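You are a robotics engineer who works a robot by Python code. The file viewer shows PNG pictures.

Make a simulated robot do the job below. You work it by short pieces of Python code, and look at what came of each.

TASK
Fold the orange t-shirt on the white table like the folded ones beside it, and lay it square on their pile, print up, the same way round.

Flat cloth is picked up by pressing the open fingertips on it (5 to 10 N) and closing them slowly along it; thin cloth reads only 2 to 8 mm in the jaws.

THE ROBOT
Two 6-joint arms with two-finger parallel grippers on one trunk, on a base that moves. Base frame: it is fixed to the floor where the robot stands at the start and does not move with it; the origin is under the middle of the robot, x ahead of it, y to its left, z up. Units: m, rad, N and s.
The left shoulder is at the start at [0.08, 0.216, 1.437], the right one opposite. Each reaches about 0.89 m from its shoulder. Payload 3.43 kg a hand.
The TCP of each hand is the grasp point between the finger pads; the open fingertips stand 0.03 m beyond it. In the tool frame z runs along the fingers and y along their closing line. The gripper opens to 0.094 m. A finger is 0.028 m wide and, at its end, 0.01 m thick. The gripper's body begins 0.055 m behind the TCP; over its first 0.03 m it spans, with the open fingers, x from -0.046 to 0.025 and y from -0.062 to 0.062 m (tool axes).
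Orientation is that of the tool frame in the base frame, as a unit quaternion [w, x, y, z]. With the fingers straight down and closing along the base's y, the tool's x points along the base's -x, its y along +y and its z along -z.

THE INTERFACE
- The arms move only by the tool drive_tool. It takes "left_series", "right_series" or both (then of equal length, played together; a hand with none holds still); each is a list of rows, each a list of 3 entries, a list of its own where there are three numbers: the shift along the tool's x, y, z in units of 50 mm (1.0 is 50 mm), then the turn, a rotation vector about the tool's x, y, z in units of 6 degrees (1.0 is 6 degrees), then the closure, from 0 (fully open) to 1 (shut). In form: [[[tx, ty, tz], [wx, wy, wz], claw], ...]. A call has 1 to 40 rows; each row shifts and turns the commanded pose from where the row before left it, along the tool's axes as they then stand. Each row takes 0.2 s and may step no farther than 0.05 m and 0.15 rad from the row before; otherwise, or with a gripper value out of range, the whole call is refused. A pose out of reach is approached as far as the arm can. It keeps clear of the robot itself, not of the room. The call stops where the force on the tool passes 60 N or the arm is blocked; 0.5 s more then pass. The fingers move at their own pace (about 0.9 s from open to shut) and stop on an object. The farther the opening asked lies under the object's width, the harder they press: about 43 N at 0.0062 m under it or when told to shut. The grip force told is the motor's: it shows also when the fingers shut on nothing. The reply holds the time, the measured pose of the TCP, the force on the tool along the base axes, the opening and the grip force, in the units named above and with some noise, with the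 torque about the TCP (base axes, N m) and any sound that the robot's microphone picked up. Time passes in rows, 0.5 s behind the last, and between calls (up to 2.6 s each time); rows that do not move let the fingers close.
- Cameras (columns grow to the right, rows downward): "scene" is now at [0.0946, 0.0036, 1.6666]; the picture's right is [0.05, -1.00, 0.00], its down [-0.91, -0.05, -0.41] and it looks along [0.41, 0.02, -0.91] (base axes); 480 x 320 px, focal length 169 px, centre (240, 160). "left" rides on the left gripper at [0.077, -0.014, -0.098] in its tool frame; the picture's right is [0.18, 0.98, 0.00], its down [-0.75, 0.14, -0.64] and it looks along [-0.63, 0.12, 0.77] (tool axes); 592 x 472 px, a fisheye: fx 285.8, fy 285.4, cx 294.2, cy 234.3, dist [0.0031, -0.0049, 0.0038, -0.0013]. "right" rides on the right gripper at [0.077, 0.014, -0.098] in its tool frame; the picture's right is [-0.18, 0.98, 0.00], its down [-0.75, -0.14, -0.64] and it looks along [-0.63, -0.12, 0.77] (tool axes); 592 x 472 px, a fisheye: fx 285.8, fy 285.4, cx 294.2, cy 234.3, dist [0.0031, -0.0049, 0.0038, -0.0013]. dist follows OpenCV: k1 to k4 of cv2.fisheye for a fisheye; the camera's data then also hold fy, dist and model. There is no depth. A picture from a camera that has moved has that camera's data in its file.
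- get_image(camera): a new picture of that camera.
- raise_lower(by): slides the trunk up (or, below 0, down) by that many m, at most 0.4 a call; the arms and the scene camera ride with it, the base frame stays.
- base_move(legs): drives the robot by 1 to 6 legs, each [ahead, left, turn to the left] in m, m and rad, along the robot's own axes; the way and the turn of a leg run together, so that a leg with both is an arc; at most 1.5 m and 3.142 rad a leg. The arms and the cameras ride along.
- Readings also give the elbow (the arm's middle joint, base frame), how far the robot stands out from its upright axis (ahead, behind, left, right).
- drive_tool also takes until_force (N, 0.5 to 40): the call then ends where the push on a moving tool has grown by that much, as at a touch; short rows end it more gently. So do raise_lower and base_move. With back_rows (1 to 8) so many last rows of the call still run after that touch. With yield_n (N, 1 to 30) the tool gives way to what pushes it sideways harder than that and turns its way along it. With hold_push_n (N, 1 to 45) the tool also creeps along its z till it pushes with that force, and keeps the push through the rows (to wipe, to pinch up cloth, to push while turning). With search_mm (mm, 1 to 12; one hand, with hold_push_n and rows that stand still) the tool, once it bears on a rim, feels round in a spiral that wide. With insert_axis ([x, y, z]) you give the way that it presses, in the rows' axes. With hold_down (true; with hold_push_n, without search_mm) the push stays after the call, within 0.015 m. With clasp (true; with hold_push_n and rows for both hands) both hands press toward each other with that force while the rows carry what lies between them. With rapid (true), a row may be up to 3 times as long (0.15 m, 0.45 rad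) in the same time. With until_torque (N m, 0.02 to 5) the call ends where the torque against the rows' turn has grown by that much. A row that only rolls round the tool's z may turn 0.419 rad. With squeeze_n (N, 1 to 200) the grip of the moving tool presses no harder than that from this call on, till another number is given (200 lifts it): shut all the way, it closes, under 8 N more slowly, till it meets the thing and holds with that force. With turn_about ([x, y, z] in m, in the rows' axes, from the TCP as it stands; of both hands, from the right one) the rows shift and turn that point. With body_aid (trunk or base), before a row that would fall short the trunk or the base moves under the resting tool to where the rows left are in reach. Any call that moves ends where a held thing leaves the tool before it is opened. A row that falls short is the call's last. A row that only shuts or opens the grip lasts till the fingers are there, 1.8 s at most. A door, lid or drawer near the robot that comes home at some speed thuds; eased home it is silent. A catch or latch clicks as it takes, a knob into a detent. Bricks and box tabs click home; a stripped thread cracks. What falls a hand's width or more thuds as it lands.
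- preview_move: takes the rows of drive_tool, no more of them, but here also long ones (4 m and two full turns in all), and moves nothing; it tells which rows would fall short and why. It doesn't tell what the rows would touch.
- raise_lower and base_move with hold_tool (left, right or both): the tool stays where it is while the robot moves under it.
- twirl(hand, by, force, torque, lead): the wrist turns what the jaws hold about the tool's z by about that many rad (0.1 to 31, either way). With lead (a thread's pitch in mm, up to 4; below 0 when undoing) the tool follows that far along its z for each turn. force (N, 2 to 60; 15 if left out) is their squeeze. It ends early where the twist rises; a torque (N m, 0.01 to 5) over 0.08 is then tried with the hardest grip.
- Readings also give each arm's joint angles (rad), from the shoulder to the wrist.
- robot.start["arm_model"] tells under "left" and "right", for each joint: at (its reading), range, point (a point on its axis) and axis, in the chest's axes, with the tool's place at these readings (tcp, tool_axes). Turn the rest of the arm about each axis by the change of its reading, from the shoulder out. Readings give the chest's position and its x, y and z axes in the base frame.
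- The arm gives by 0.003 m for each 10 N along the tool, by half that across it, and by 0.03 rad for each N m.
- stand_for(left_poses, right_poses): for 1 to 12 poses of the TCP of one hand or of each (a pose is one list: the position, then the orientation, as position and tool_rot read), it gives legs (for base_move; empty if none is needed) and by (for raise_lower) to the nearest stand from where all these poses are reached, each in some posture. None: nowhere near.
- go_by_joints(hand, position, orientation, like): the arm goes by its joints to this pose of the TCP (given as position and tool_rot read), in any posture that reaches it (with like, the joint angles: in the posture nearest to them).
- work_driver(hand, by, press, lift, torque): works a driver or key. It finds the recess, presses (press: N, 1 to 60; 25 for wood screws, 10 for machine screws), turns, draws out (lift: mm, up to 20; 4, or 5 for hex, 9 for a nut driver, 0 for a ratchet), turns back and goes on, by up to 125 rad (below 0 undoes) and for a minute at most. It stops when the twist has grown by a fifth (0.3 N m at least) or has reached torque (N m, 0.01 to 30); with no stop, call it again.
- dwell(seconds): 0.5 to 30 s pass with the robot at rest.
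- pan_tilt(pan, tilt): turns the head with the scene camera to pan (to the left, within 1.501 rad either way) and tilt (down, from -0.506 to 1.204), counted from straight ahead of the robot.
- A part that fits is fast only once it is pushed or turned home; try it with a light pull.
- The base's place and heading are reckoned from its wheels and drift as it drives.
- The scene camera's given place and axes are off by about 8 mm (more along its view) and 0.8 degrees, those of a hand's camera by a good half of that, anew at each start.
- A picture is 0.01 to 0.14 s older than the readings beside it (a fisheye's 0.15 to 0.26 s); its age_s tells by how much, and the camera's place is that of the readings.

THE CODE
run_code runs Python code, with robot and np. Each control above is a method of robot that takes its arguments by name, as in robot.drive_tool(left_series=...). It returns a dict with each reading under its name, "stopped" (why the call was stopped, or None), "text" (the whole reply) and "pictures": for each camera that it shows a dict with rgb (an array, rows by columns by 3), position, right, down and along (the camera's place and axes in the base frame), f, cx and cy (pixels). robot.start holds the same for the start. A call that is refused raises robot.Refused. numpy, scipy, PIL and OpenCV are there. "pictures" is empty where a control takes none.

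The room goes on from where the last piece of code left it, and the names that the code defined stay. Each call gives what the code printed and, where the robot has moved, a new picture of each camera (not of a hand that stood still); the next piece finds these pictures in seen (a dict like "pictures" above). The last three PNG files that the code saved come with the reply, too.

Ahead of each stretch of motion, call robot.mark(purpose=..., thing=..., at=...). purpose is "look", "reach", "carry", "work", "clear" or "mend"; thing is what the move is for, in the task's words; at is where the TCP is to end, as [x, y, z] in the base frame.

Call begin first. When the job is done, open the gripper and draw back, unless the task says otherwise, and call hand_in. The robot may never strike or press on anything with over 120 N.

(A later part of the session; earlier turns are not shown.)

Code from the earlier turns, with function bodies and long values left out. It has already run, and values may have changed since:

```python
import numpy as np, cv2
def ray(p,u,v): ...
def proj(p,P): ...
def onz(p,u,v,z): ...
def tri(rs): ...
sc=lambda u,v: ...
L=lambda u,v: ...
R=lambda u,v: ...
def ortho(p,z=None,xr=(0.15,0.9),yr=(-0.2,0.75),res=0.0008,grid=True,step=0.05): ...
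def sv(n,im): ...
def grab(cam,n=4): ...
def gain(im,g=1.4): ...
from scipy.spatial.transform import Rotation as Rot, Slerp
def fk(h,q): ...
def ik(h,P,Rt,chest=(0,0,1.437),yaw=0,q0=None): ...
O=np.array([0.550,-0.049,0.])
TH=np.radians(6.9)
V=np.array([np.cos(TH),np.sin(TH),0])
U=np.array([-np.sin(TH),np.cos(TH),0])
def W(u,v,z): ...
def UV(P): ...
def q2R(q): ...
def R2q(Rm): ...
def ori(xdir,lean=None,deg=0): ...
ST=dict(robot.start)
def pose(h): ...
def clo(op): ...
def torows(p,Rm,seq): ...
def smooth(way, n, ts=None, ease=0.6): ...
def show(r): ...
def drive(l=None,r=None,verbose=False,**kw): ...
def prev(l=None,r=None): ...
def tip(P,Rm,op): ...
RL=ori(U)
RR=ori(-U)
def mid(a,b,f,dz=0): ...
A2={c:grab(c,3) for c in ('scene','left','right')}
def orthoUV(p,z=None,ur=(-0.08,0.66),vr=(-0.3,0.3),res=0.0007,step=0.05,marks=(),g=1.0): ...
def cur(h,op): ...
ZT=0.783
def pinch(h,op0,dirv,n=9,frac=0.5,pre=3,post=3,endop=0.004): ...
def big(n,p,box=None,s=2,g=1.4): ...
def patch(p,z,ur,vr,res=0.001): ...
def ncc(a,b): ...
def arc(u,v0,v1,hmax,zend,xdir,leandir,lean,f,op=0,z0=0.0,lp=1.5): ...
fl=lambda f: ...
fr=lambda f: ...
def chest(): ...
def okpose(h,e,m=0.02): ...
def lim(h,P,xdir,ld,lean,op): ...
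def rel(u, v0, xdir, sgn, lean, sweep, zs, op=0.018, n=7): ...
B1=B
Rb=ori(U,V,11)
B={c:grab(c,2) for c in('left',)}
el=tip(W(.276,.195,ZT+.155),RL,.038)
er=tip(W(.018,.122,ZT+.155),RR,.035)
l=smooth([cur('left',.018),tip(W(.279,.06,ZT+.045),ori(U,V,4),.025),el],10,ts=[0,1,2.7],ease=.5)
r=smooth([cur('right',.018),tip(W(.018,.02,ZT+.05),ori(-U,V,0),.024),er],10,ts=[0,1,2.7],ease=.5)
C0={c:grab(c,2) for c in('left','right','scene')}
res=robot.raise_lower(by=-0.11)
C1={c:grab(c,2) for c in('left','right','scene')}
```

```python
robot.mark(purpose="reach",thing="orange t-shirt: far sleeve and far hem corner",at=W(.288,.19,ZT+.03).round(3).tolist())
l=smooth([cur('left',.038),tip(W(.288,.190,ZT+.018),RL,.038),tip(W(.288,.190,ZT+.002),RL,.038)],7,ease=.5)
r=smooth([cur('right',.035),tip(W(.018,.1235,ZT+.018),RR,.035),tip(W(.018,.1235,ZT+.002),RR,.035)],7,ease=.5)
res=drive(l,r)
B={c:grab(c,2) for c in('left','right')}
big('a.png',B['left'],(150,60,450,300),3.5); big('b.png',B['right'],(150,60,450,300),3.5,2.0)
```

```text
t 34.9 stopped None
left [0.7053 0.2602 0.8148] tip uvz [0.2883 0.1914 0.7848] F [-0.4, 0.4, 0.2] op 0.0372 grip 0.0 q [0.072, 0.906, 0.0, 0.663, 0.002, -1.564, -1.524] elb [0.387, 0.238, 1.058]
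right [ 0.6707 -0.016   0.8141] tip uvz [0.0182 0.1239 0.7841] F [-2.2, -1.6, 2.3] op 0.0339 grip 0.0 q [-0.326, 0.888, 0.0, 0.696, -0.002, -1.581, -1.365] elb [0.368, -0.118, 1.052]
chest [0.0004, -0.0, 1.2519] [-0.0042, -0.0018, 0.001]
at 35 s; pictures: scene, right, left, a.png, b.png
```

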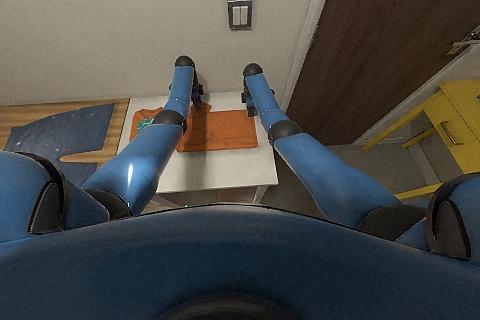

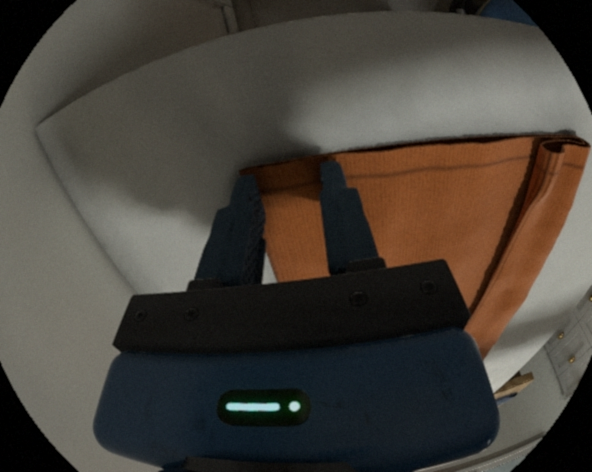

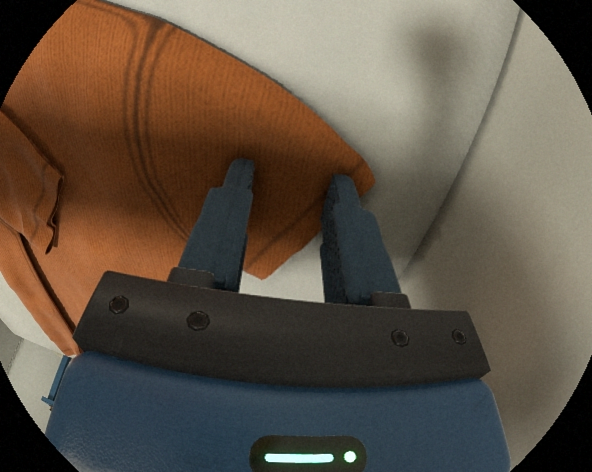

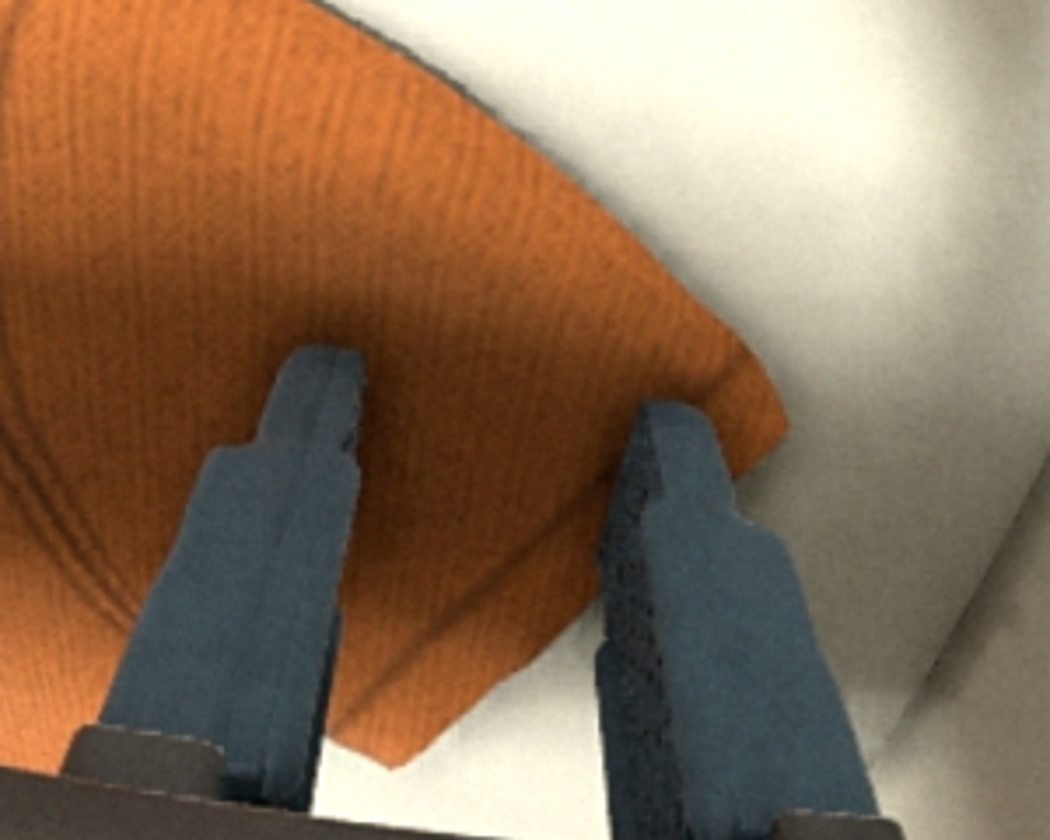

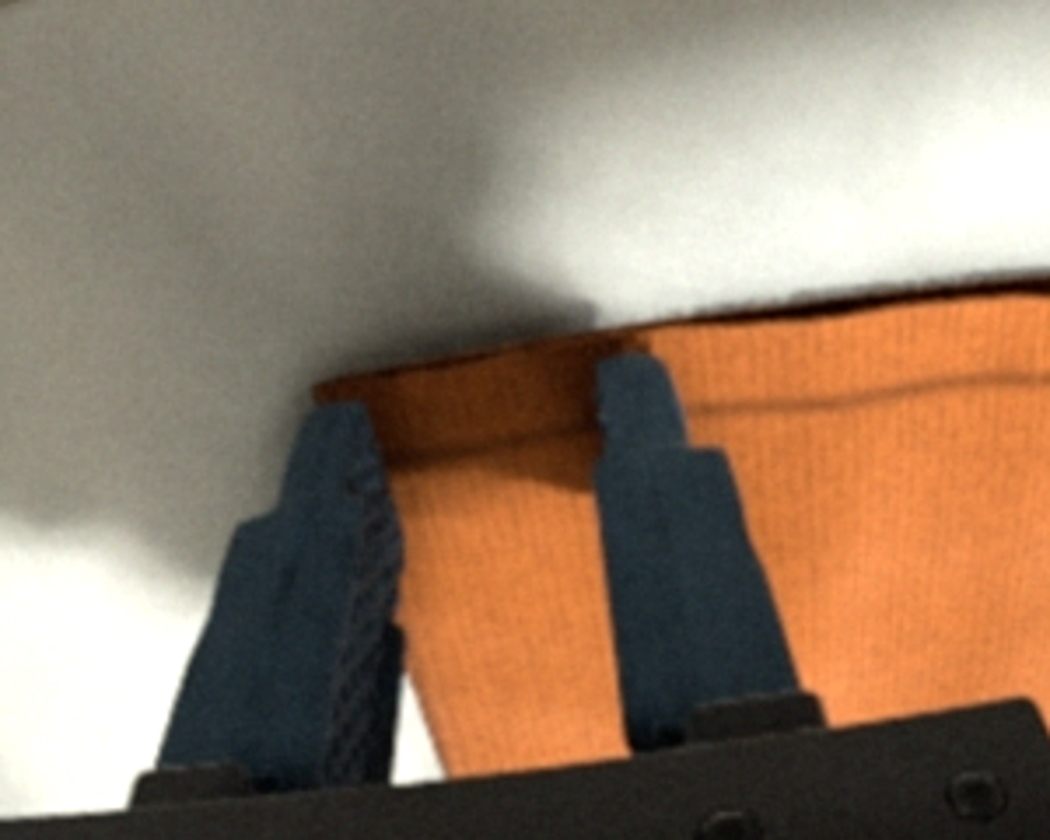

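```python
robot.mark(purpose="work",thing="orange t-shirt: pinch the far sleeve and hem corner",at=W(.288,.175,ZT+.03).round(3).tolist())
res=drive(pinch('left',.038,-V,n=7,pre=2,post=2),pinch('right',.035,-V,n=7,pre=2,post=2),hold_push_n=7)
B={c:grab(c,2) for c in('left','right')}
big('a.png',B['left'],(150,60,450,300),3.); big('b.png',B['right'],(150,60,450,300),3.,2.0)
ul,vl,_=UV(pose('left')[0]); ur,vr,_=UV(pose('right')[0])
fl=lambda f:arc(ul,vl,-.010,.08,.021,U,-V,42,f,lp=1.3)
fr=lambda f:arc(ur,vr,.064,.029,.0145,-U,-V,38,f,lp=1.3)
fs=np.linspace(0,1,19)[1:]
l=[fl(f) for f in fs]; r=[fr(f) for f in fs]
print([bool(okpose('left',e,0)) for e in l],[bool(okpose('right',e,0)) for e in r])
c,y=chest()
print(ik('left',l[-1][0],l[-1][1],c,y,ST['left_joint angles'])[2][3],ik('right',r[-1][0],r[-1][1],c,y,ST['right_joint angles'])[2][3])
res=prev(l,r)
```

```text
t 42.1 stopped None
left [0.6892 0.2583 0.8125] tip uvz [0.2883 0.1754 0.7825] F [2.0, 0.2, 6.8] op 0.0045 grip 10.4 q [0.072, 0.82, 0.0, 0.819, 0.002, -1.632, -1.522] elb [0.37, 0.236, 1.032]
right [ 0.6563 -0.0179  0.8124] tip uvz [0.0181 0.1095 0.7824] F [0.8, -0.8, 6.9] op 0.005 grip 10.9 q [-0.332, 0.815, 0.0, 0.829, -0.002, -1.639, -1.361] elb [0.354, -0.122, 1.0309]
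chest [-0.0009, -0.0002, 1.2519] [-0.0042, -0.0018, 0.001]
[True, True, True, True, True, True, True, True, True, True, True, True, True, True, True, True, True, True] [True, True, True, True, True, True, True, True, True, True, True, True, True, True, True, True, True, True]
[0.04212137 0.21509403 0.88966397] [ 0.18457643 -0.16830466  0.90674183]
every row is in reach
at 42 s; pictures: scene, right, left, a.png, b.png
```

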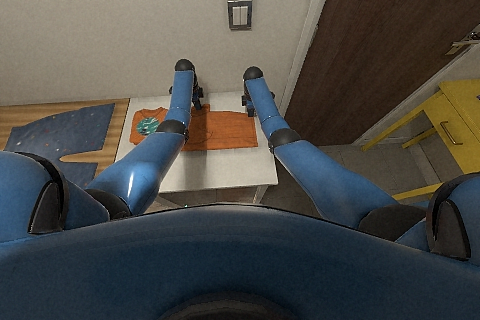

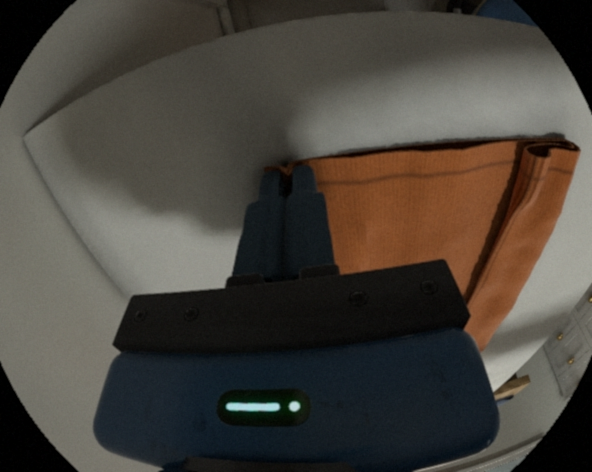

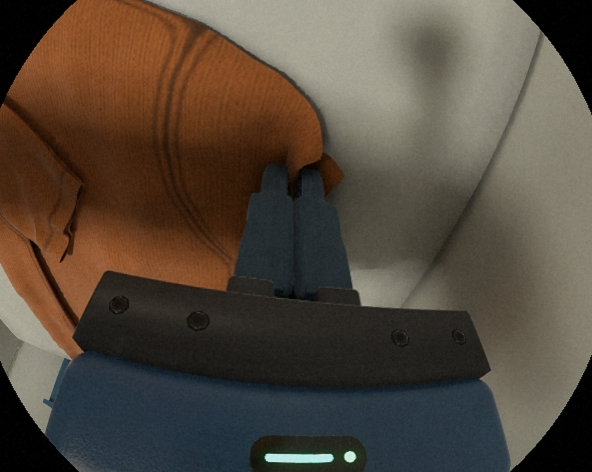

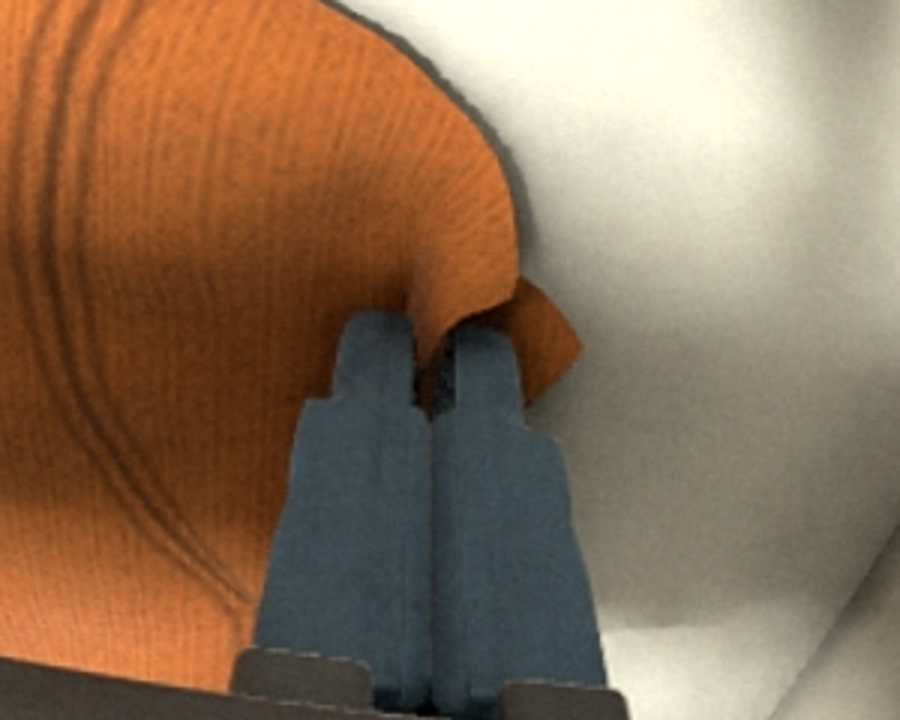

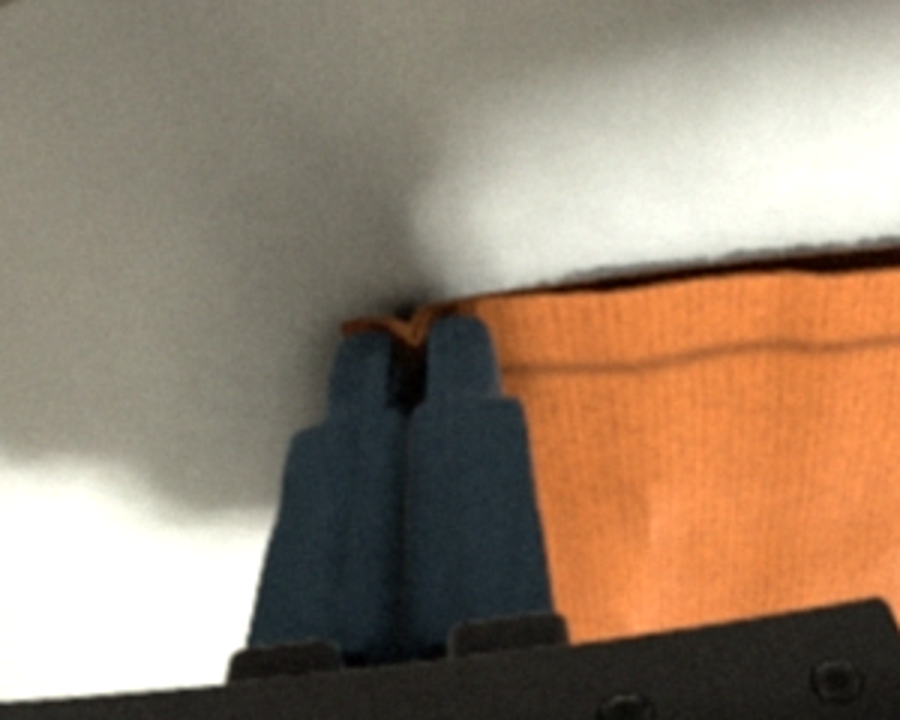

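```python
robot.mark(purpose="work",thing="orange t-shirt: fold the far side in",at=l[-1][0].round(3).tolist())
res=drive(l,r)
B={c:grab(c,2) for c in('left','right','scene')}
sv('a.png',orthoUV(B['scene'],z=ZT+.006))
sv('b.png',orthoUV(B['left'],z=ZT+.010,ur=(0.1,0.42),vr=(-0.14,0.14),res=0.0003,step=.02,g=1.3))
sv('c.png',orthoUV(B['right'],z=ZT+.006,ur=(-0.05,0.2),vr=(-0.12,0.12),res=0.0003,step=.02,g=1.7))
```

```text
t 46.2 stopped None
left [0.4844 0.2335 0.8224] tip uvz [ 0.2883 -0.0112  0.8   ] F [-0.6, 0.2, -0.9] op 0.0042 grip 8.7 q [0.005, -0.209, 0.0, 2.168, -0.082, -1.234, -1.457] elb [0.041, 0.215, 0.89]
right [ 0.5911 -0.0255  0.8183] tip uvz [0.0185 0.0621 0.7947] F [-1.2, 1.6, -0.6] op 0.0045 grip 9.9 q [-0.424, 0.211, 0.0, 1.71, -0.19, -1.283, -1.276] elb [0.182, -0.169, 0.905]
chest [0.0, -0.0001, 1.2519] [-0.0042, -0.0018, 0.001]
at 46 s; pictures: scene, right, left, a.png, b.png, c.png
```

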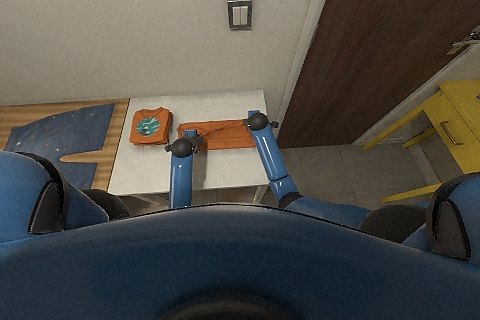

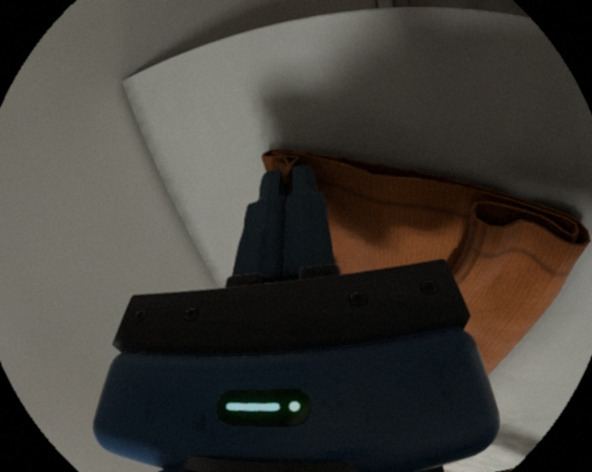

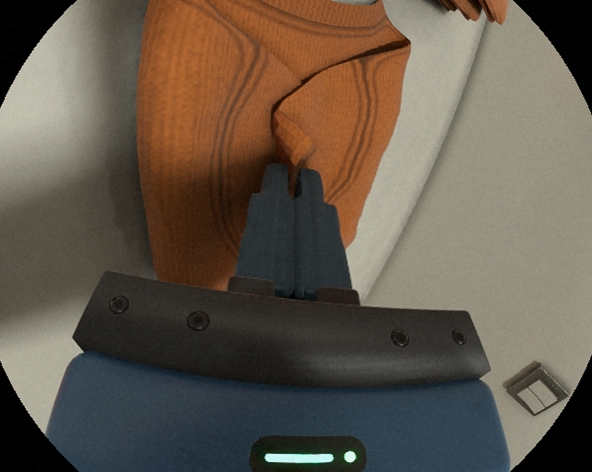

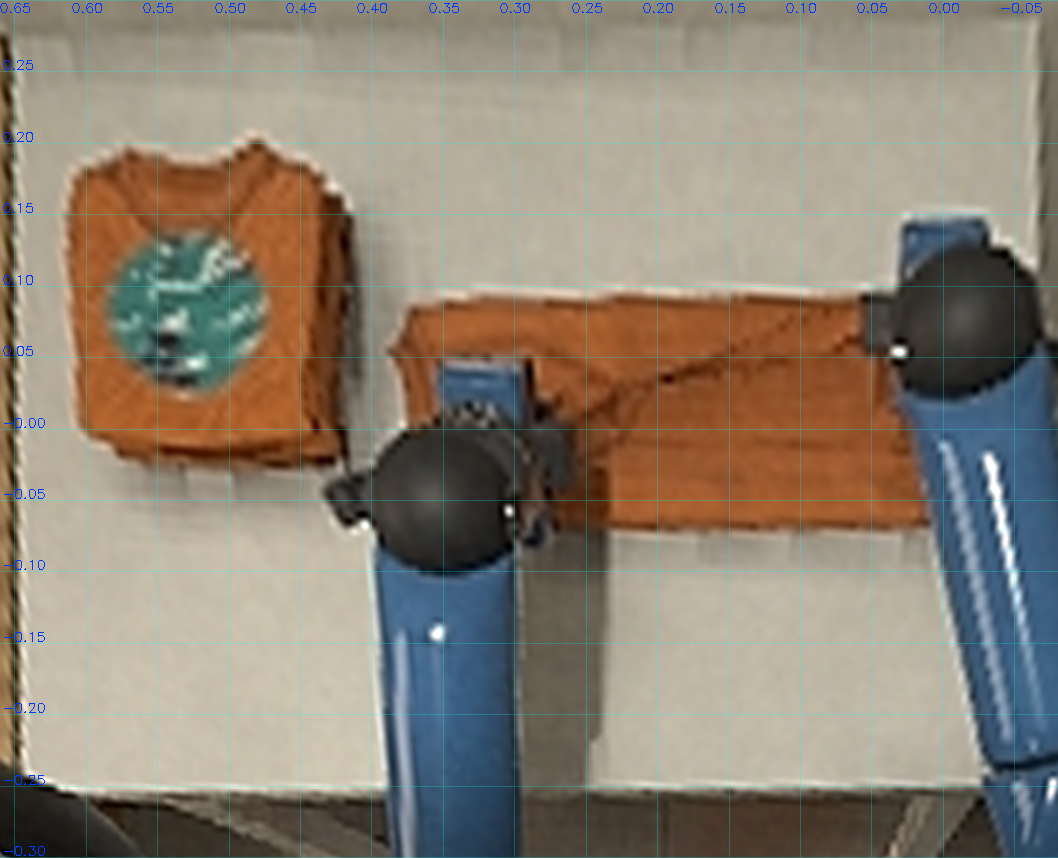

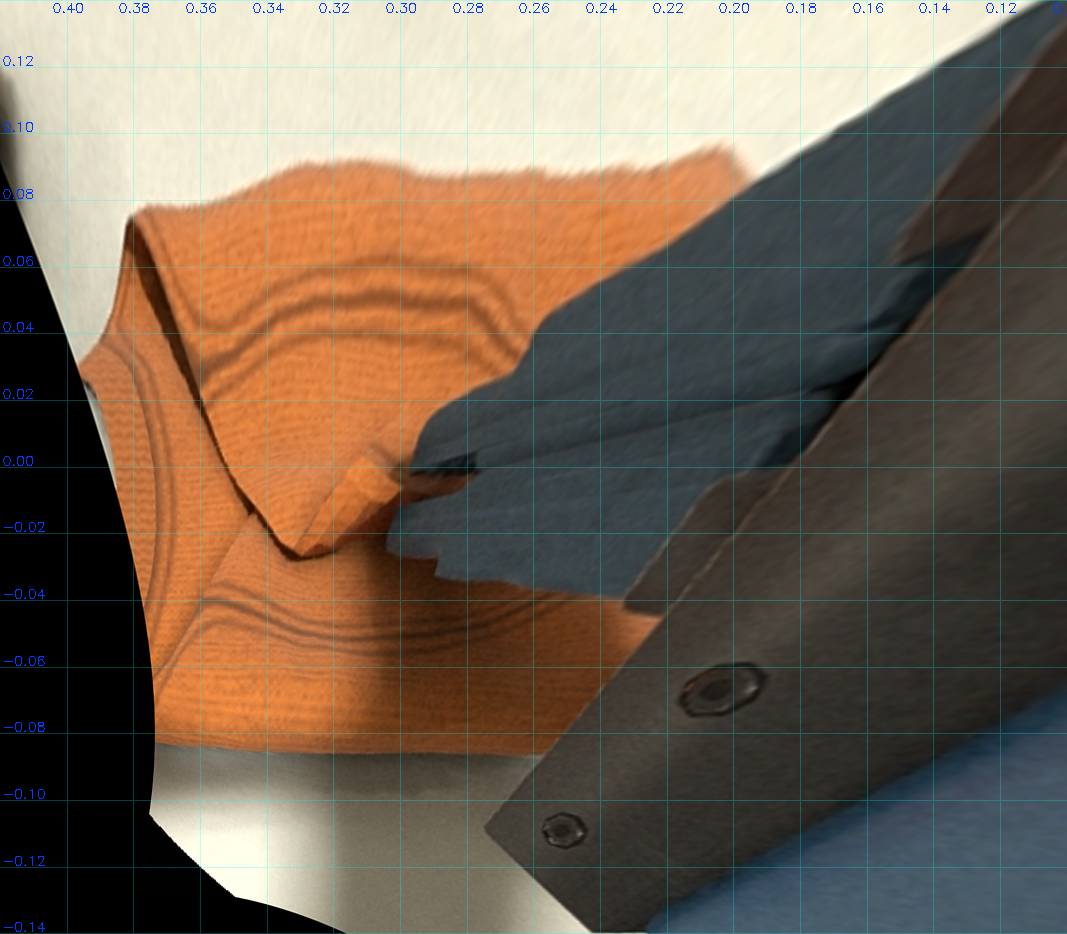

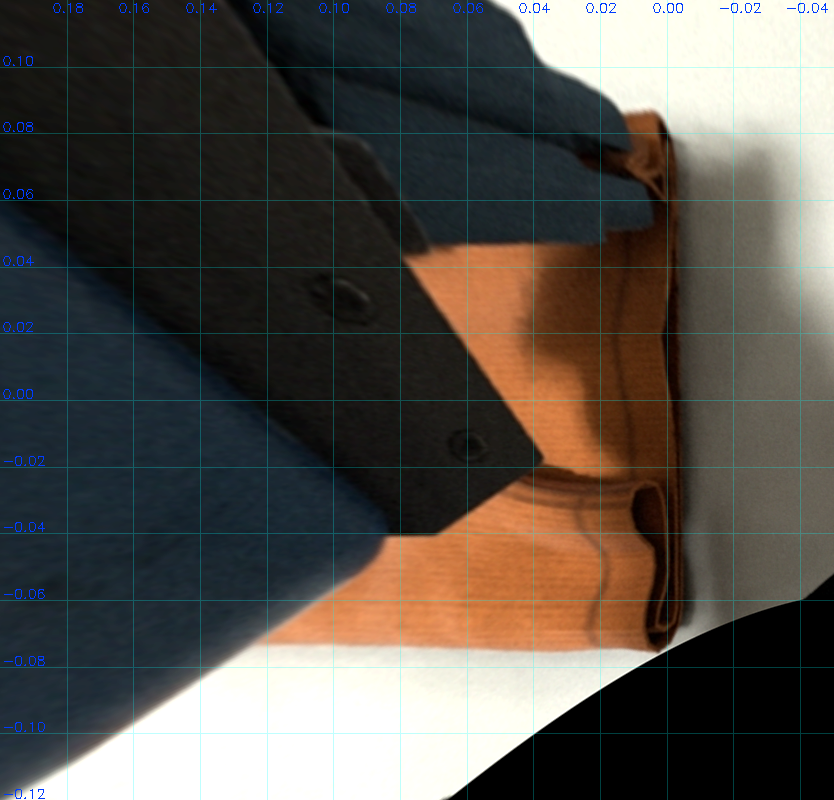

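```python
D0=B
sv('a.png',orthoUV(B['scene'],z=ZT,ur=(-0.3,1.3),vr=(-0.7,0.35),res=0.0014,step=.1,g=1.3))
print(tri([ray(A2['left'],189,63.5),ray(A2['left'],189,63.5)]) if 0 else '')
for z in (0.15,0.2,0.25,0.3,0.35):
    print(z,'button',UV(onz(A2['left'],189,63.5,z)).round(3),'col foot',UV(onz(A2['left'],120,105,z)).round(3),'R col foot',UV(onz(A2['right'],484,95,z)).round(3))
print('base centre',UV(np.array([-0.004,-0.002,0])))
sv('b.png',orthoUV(A2['left'],z=0.25,ur=(-0.4,0.9),vr=(-1.1,-0.1),res=0.0013,step=.1,g=1.5))
sv('c.png',orthoUV(A2['right'],z=0.25,ur=(-0.4,0.9),vr=(-1.1,-0.1),res=0.0013,step=.1,g=2.2))
```

```text
0.15 button [ 0.234 -0.487  0.15 ] col foot [ 0.098 -0.718  0.15 ] R col foot [ 0.152 -0.705  0.15 ]
0.2 button [ 0.241 -0.47   0.2  ] col foot [ 0.113 -0.687  0.2  ] R col foot [ 0.139 -0.671  0.2  ]
0.25 button [ 0.248 -0.453  0.25 ] col foot [ 0.129 -0.656  0.25 ] R col foot [ 0.126 -0.636  0.25 ]
0.3 button [ 0.255 -0.436  0.3  ] col foot [ 0.144 -0.625  0.3  ] R col foot [ 0.113 -0.601  0.3  ]
0.35 button [ 0.262 -0.42   0.35 ] col foot [ 0.16  -0.594  0.35 ] R col foot [ 0.1   -0.566  0.35 ]
base centre [ 0.1132154  -0.54434114  0.        ]
at 46 s; pictures: a.png, b.png, c.png
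```

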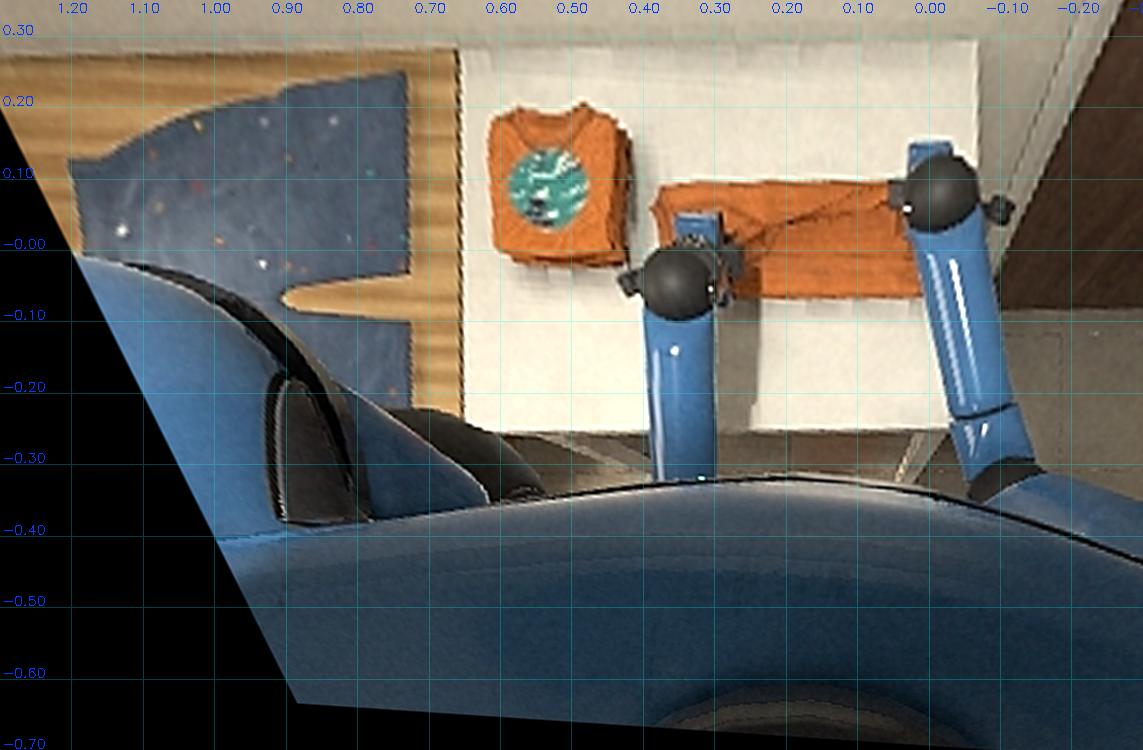

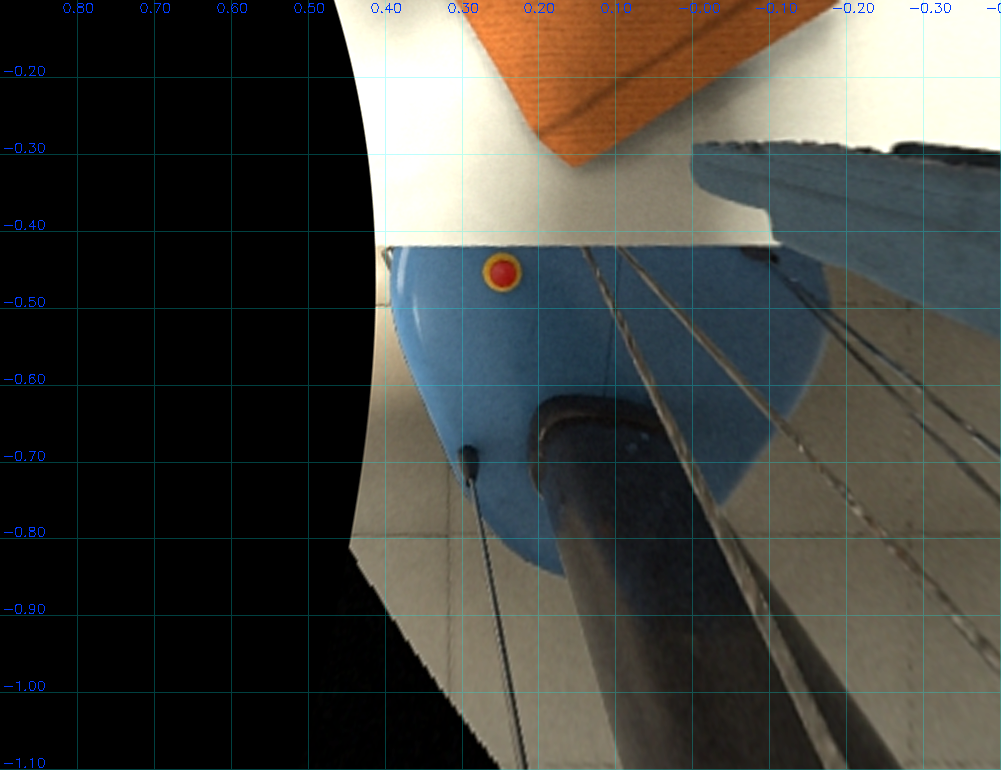

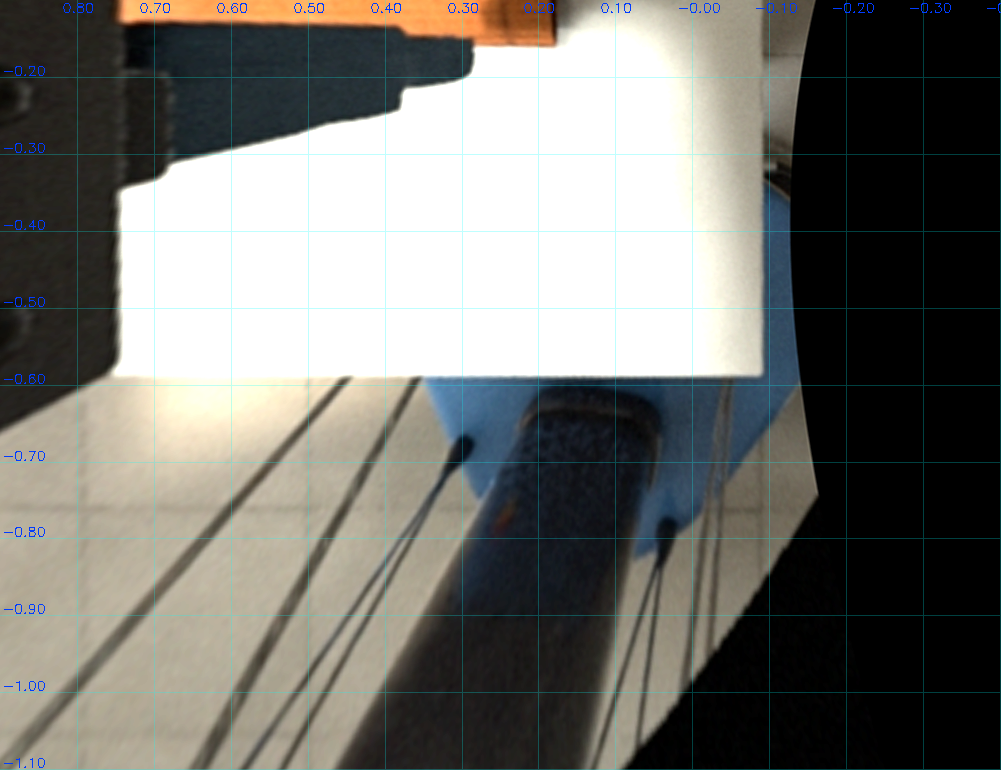

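```python
sv('a.png',np.vstack([orthoUV(p,z=ZT,ur=(0.2,1.3),vr=(-0.6,0.0),res=0.0012,step=.1,g=1.5) for p in (A2['scene'],C0['scene'])]))
big('b.png',C1['right'],(380,200,592,472),4,2.5)
big('c.png',C1['scene'],(40,120,240,240),5,1.6)
```

```text
at 46 s; pictures: a.png, b.png, c.png
```

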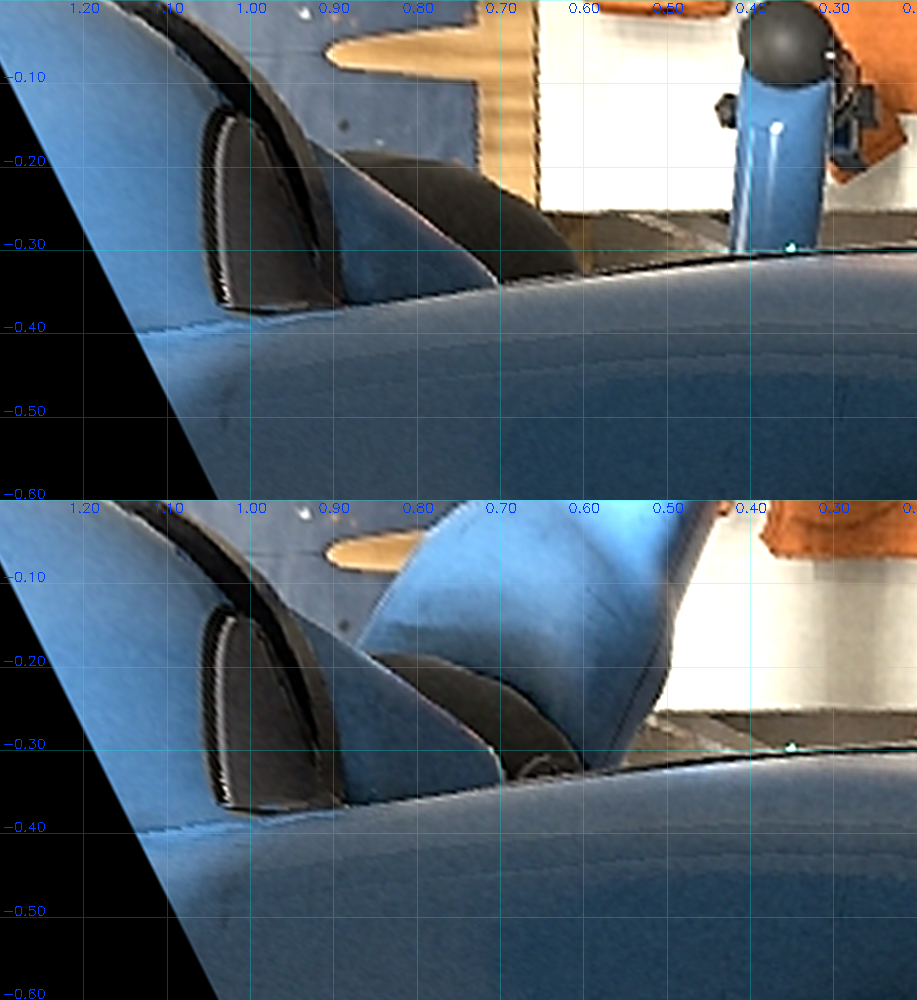

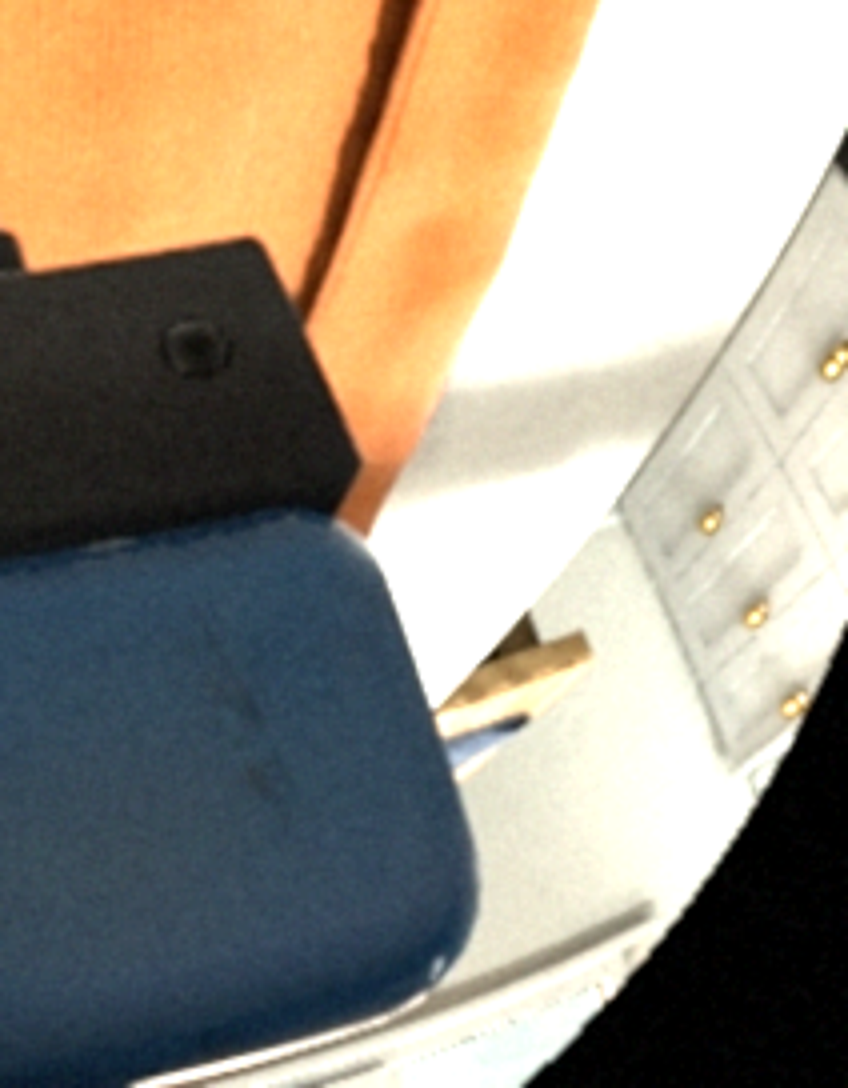

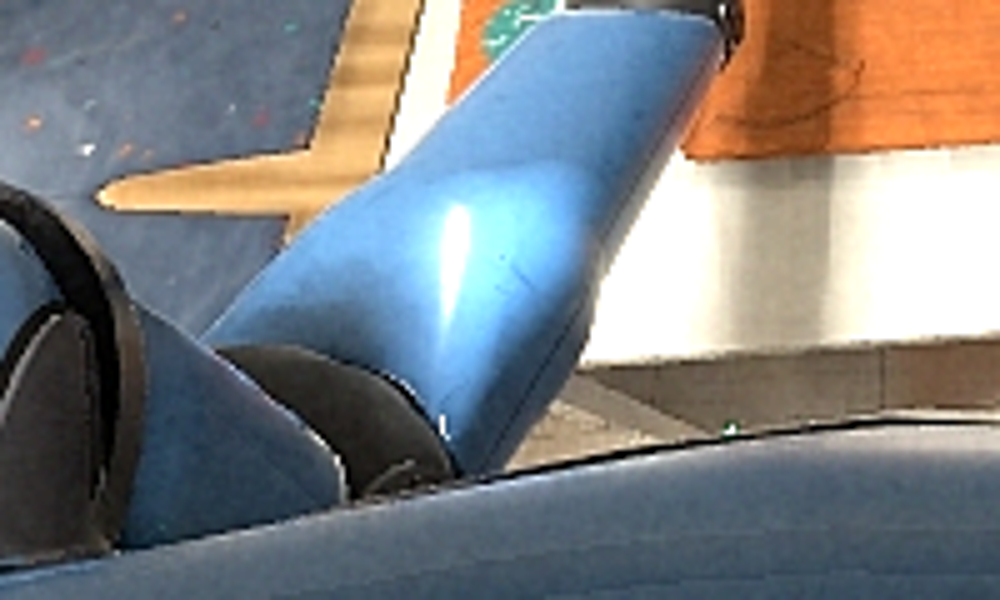

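```python
def onu(p,a,b,u):
    o,d=ray(p,a,b); t=(u-(o-O)@U)/(d@U); return UV(o+t*d).round(3)
print('corner',onu(C1['right'],528.2,364,0.655),onu(C1['right'],525.5,357.5,0.655),'apron end',onu(C1['right'],514,359,0.69),'white edge',onu(C1['right'],489,378,0.645))
def segd(a,b,c,d):
    t=np.linspace(0,1,15)[:,None]; P=a+(b-a)*t; Q=c+(d-c)*t
    return np.linalg.norm(P[:,None]-Q[None],axis=-1).min()
def both(el,er,ub,vb,yawrel,hgt):
    ch=W(ub,vb,hgt); yaw=TH+np.radians(yawrel); out={}
    for h,e in(('left',el),('right',er)):
        q0=[0,.4,0,1.3,0,-1.7,0]; q,err,pts=ik(h,e[0],e[1],ch,yaw,q0); out[h]=(q,err,pts,e)
    segs={h:[(o[2][1],o[2][3]),(o[2][3],o[2][5]),(o[2][5],o[3][0]-0.06*o[3][1][:,2])] for h,o in out.items()}
    d=min(segd(*a,*b) for a in segs['left'] for b in segs['right'])
    return round(out['left'][1],3),round(out['right'][1],3),round(d,3),round(float(out['left'][2][3][2]),2),round(float(out['right'][2][3][2]),2),np.round([out['left'][0][6],out['right'][0][6]],2)
for ub,yr in[(0.113,-6.9),(0.2,-6.9),(0.25,-20),(0.3,-30),(0.35,-30),(0.35,-45),(0.4,-45),(0.4,-60)]:
  for hgt in(1.25,):
    for lean in(0,15):
        a=both(tip(W(.02,.062,ZT),ori(V),0),tip(W(.02,-.06,ZT),ori(-V,-V,lean),0),ub,-.544,yr,hgt)
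        b=both(tip(W(.36,.055,ZT),ori(V),0),tip(W(.36,-.065,ZT),ori(-V,-V,lean),0),ub,-.544,yr,hgt)
        print(ub,yr,hgt,lean,a,b)
```

```text
corner [ 0.655 -0.401  0.775] [ 0.655 -0.401  0.754] apron end [ 0.69  -0.385  0.735] white edge [ 0.645 -0.261  0.776]
0.113 -6.9 1.25 0 (0.0, 0.0, np.float64(0.063), 1.0, 0.92, array([-2.61,  0.29])) (0.042, 0.0, np.float64(0.025), 0.94, 1.08, array([-3.  ,  0.84]))
0.113 -6.9 1.25 15 (0.0, 0.0, np.float64(0.093), 1.0, 0.9, array([-2.61,  0.31])) (0.042, 0.0, np.float64(0.026), 0.94, 1.01, array([-3.  ,  0.91]))
0.2 -6.9 1.25 0 (0.0, 0.004, np.float64(0.078), 1.07, 0.91, array([-2.49,  0.1 ])) (0.009, 0.0, np.float64(0.012), 0.94, 0.99, array([-3.  ,  0.73]))
0.2 -6.9 1.25 15 (0.0, 0.0, np.float64(0.116), 1.07, 0.89, array([-2.49,  0.11])) (0.009, 0.0, np.float64(0.015), 0.94, 0.96, array([-3.  ,  0.77]))
0.25 -20 1.25 0 (0.0, 0.0, np.float64(0.081), 1.03, 0.93, array([-2.42, -0.  ])) (0.0, 0.0, np.float64(0.021), 0.92, 1.0, array([-3.  ,  0.62]))
0.25 -20 1.25 15 (0.0, 0.0, np.float64(0.122), 1.03, 0.91, array([-2.42, -0.  ])) (0.0, 0.0, np.float64(0.025), 0.92, 0.96, array([-3.  ,  0.66]))
0.3 -30 1.25 0 (0.0, 0.0, np.float64(0.086), 1.02, 0.95, array([-2.36, -0.1 ])) (0.005, 0.0, np.float64(0.025), 0.91, 1.01, array([-2.94,  0.51]))
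0.3 -30 1.25 15 (0.0, 0.0, np.float64(0.129), 1.02, 0.92, array([-2.36, -0.11])) (0.005, 0.0, np.float64(0.035), 0.91, 0.96, array([-2.94,  0.54]))
0.35 -30 1.25 0 (0.0, 0.0, np.float64(0.094), 1.1, 0.96, array([-2.3, -0.2])) (0.002, 0.0, np.float64(0.038), 0.91, 0.99, array([-2.83,  0.43]))
0.35 -30 1.25 15 (0.0, 0.0, np.float64(0.142), 1.1, 0.93, array([-2.3 , -0.21])) (0.002, 0.0, np.float64(0.052), 0.91, 0.95, array([-2.83,  0.45]))
0.35 -45 1.25 0 (0.0, 0.0, np.float64(0.09), 1.0, 1.01, array([-2.32, -0.21])) (0.011, 0.0, np.float64(0.027), 0.9, 1.04, array([-2.92,  0.36]))
0.35 -45 1.25 15 (0.0, 0.0, np.float64(0.132), 1.0, 0.96, array([-2.32, -0.22])) (0.011, 0.0, np.float64(0.036), 0.9, 0.98, array([-2.92,  0.39]))
0.4 -45 1.25 0 (0.0, 0.0, np.float64(0.094), 1.05, 1.02, array([-2.27, -0.29])) (0.008, 0.0, np.float64(0.04), 0.9, 1.02, array([-2.81,  0.29]))
0.4 -45 1.25 15 (0.0, 0.0, np.float64(0.141), 1.05, 0.97, array([-2.27, -0.31])) (0.008, 0.0, np.float64(0.055), 0.9, 0.96, array([-2.81,  0.31]))
0.4 -60 1.25 0 (0.0, 0.013, np.float64(0.099), 0.98, 1.13, array([-2.31, -0.31])) (0.013, 0.0, np.float64(0.025), 0.89, 1.1, array([-2.93,  0.22]))
0.4 -60 1.25 15 (0.0, 0.0, np.float64(0.132), 0.98, 1.02, array([-2.31, -0.35])) (0.013, 0.0, np.float64(0.034), 0.89, 1.0, array([-2.93,  0.24]))
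at 46 s; pictures: none, as the robot has not moved
```

```python
robot.mark(purpose="clear",thing="orange t-shirt: far flap",at=W(.288,-.055,ZT+.06).round(3).tolist())
l=[tip(W(.2885,v,ZT+z),ori(U,-V,a),op) for v,z,a,op in [(-.011,.020,38,.02),(-.011,.021,32,.02),(-.011,.020,25,.02),(-.011,.018,17,.02),(-.011,.015,9,.02),(-.012,.012,3,.02),(-.016,.0105,0,.02),(-.023,.0105,0,.02),(-.031,.0105,0,.02),(-.039,.0105,0,.02),(-.046,.012,0,.02),(-.052,.018,1,.02),(-.056,.028,3,.02),(-.058,.036,5,.02)]]
r=[tip(W(.0185,v,ZT+z),ori(-U,-V,a),op) for v,z,a,op in [(.062,.015,38,.018),(.061,.016,37,.018),(.060,.016,35,.018),(.058,.016,32,.018),(.052,.015,27,.018),(.046,.014,21,.018),(.039,.013,15,.018),(.032,.012,10,.018),(.025,.012,6,.018),(.019,.012,3,.018),(.014,.014,2,.018),(.011,.02,2,.018),(.009,.028,2,.018),(.008,.036,2,.018)]]
print([bool(okpose('left',e,0)) for e in l],[bool(okpose('right',e,0)) for e in r])
res=prev(l,r)
if 'every row' in res['text']:
    res=drive(l,r)
    B={c:grab(c,2) for c in('left','right','scene')}
    sv('a.png',orthoUV(B['scene'],z=ZT+.006))
    sv('b.png',orthoUV(B['left'],z=ZT+.010,ur=(0.1,0.42),vr=(-0.14,0.14),res=0.0003,step=.02,g=1.3))
    sv('c.png',orthoUV(B['right'],z=ZT+.006,ur=(-0.05,0.2),vr=(-0.12,0.12),res=0.0003,step=.02,g=1.7))
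```

```text
[True, True, True, True, True, False, False, False, False, False, False, False, False, False] [True, True, True, True, True, True, True, True, True, True, True, True, True, True]
left hand would fall short: row 10, 12 (row 10: joint 5 at its end (1 is at the shoulder); short by 0.009 m and 0.0 rad; the last pose is in reach with the trunk moved by 0.05 m; with body_aid the robot looks for a place from which the rows are in reach)
at 46 s; pictures: scene
```

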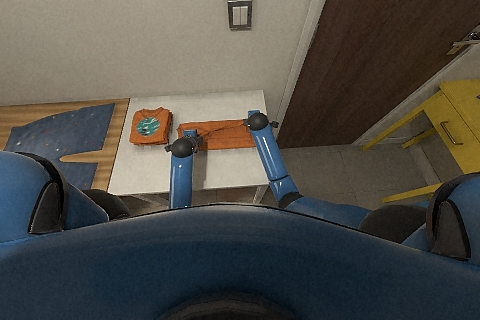

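```python
def best(el,er,ub,vb,yr):
    out=[]
    for hgt in np.arange(1.18,1.505,0.02):
        a=both(el,er,ub,vb,yr,hgt)
        if a[0]<=0.0 and a[1]<=0.0: out.append((round(hgt,2),float(a[2])))
    return (out[0][0],out[-1]) if out else None
for ub,yr in[(0.2,-6.9),(0.22,-20),(0.27,-15),(0.27,-25),(0.32,-25),(0.34,-30),(0.34,-10),(0.34,8)]:
    for lean in(10,):
        a=best(tip(W(.025,.066,ZT),ori(V),0),tip(W(.025,-.06,ZT),ori(-V,-V,lean),0),ub,-.544,yr)
        b=best(tip(W(.35,.063,ZT+.008),ori(V),0),tip(W(.35,-.07,ZT+.008),ori(-V,-V,lean),0),ub,-.544,yr)
        print(ub,yr,lean,a,b)
```

```text
0.2 -6.9 10 (np.float64(1.22), (np.float64(1.28), 0.113)) None
0.22 -20 10 (np.float64(1.2), (np.float64(1.36), 0.122)) None
0.27 -15 10 (np.float64(1.2), (np.float64(1.24), 0.117)) (np.float64(1.24), (np.float64(1.46), 0.079))
0.27 -25 10 (np.float64(1.18), (np.float64(1.34), 0.128)) (np.float64(1.26), (np.float64(1.42), 0.047))
0.32 -25 10 (np.float64(1.18), (np.float64(1.26), 0.126)) (np.float64(1.26), (np.float64(1.46), 0.078))
0.34 -30 10 (np.float64(1.18), (np.float64(1.26), 0.125)) (np.float64(1.26), (np.float64(1.44), 0.069))
0.34 -10 10 None (np.float64(1.22), (np.float64(1.46), 0.115))
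0.34 8 10 None None
at 46 s; pictures: none, as the robot has not moved
```

```python
for lean in(0,5,10,15,20):
    print(lean,best(tip(W(.025,.068,ZT),ori(V),0),tip(W(.025,-.06,ZT),ori(-V,-V,lean),0),.113,-.544,-6.9),
      best(tip(W(.35,.063,ZT+.008),ori(V),0),tip(W(.35,-.07,ZT+.008),ori(-V,-V,lean),0),.345,-.544,-6.9))
def emu(e,ub,vb,yr,hgt):
    # pose that has the same place relative to the present chest as e has to the planned one
    c,y=chest(); Rz=Rot.from_euler('z',y-(TH+np.radians(yr))).as_matrix()
    return (c+Rz@(e[0]-W(ub,vb,hgt)),Rz@e[1],e[2])
def emuprev(ls,rs,*st):
    l=[emu(e,*st) for e in ls]; r=[emu(e,*st) for e in rs]
    return prev(l,r)
for lean in(0,5,10,15):
    print('lean',lean)
    emuprev([tip(W(.2,.09,ZT+.05),ori(U+V),.04),tip(W(.025,.068,ZT),ori(V),0.04)],[tip(W(.0,-.09,ZT+.05),ori(-U-V,-V,lean),.04),tip(W(.025,-.06,ZT),ori(-V,-V,lean),0.04)],.113,-.544,-6.9,1.37)
```

```text
0 (np.float64(1.26), (np.float64(1.36), 0.077)) (np.float64(1.26), (np.float64(1.44), 0.082))
5 (np.float64(1.24), (np.float64(1.36), 0.089)) (np.float64(1.24), (np.float64(1.44), 0.095))
10 (np.float64(1.22), (np.float64(1.36), 0.103)) (np.float64(1.22), (np.float64(1.44), 0.108))
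15 (np.float64(1.18), (np.float64(1.36), 0.118)) (np.float64(1.22), (np.float64(1.44), 0.124))
20 (np.float64(1.18), (np.float64(1.36), 0.132)) (np.float64(1.22), (np.float64(1.44), 0.14))
lean 0
every row is in reach
lean 5
every row is in reach
lean 10
every row is in reach
lean 15
every row is in reach
at 46 s; pictures: scene
```

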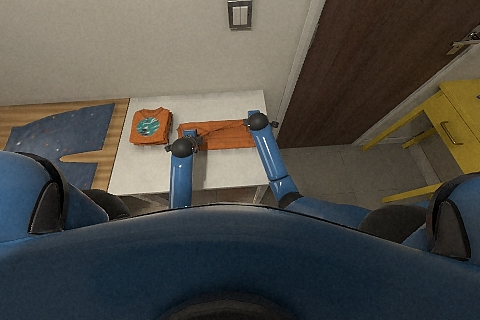

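```python
for dv in(0.0,0.06,0.09,0.11):
    print('gap',dv)
    emuprev([tip(W(.2,.09,ZT+.05),ori(U+V),.04),tip(W(.025,.068,ZT),ori(V),0.04)],[tip(W(.0,-.09,ZT+.05),ori(-U-V),.04),tip(W(.025,.068-dv,ZT),ori(-V),0.04)],.113,-.544,-6.9,1.37)
big('a.png',D0['scene'],(150,95,300,215),8,1.5)
big('b.png',B1['scene'],(150,80,300,215),7,1.5)
```

```text
gap 0.0
left hand would fall short: row 2 (row 2: the arm would meet the other arm; short by 0.06 m and 0.262 rad; the last pose is in reach with the trunk moved by -0.15 m; with body_aid the robot looks for a place from which the rows are in reach)
right hand would fall short: row 2 (row 2: the arm would meet the other arm; short by 0.047 m and 0.227 rad; another posture of the arm reaches the last pose; with body_aid the robot looks for a place from which the rows are in reach)
gap 0.06
every row is in reach
gap 0.09
left hand would fall short: row 2 (row 2: the arm would meet the other arm; short by 0.023 m and 0.105 rad; the last pose is in reach with the trunk moved by -0.15 m; with body_aid the robot looks for a place from which the rows are in reach)
right hand would fall short: row 2 (row 2: the arm would meet the other arm; short by 0.008 m and 0.07 rad; another posture of the arm reaches the last pose; with body_aid the robot looks for a place from which the rows are in reach)
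gap 0.11
left hand would fall short: row 2 (row 2: the arm would meet the other arm; short by 0.024 m and 0.105 rad; the last pose is in reach with the trunk moved by -0.15 m; with body_aid the robot looks for a place from which the rows are in reach)
right hand would fall short: row 2 (row 2: the arm would meet the other arm; short by 0.005 m and 0.052 rad; another posture of the arm reaches the last pose; with body_aid the robot looks for a place from which the rows are in reach)
at 46 s; pictures: scene, a.png, b.png
```

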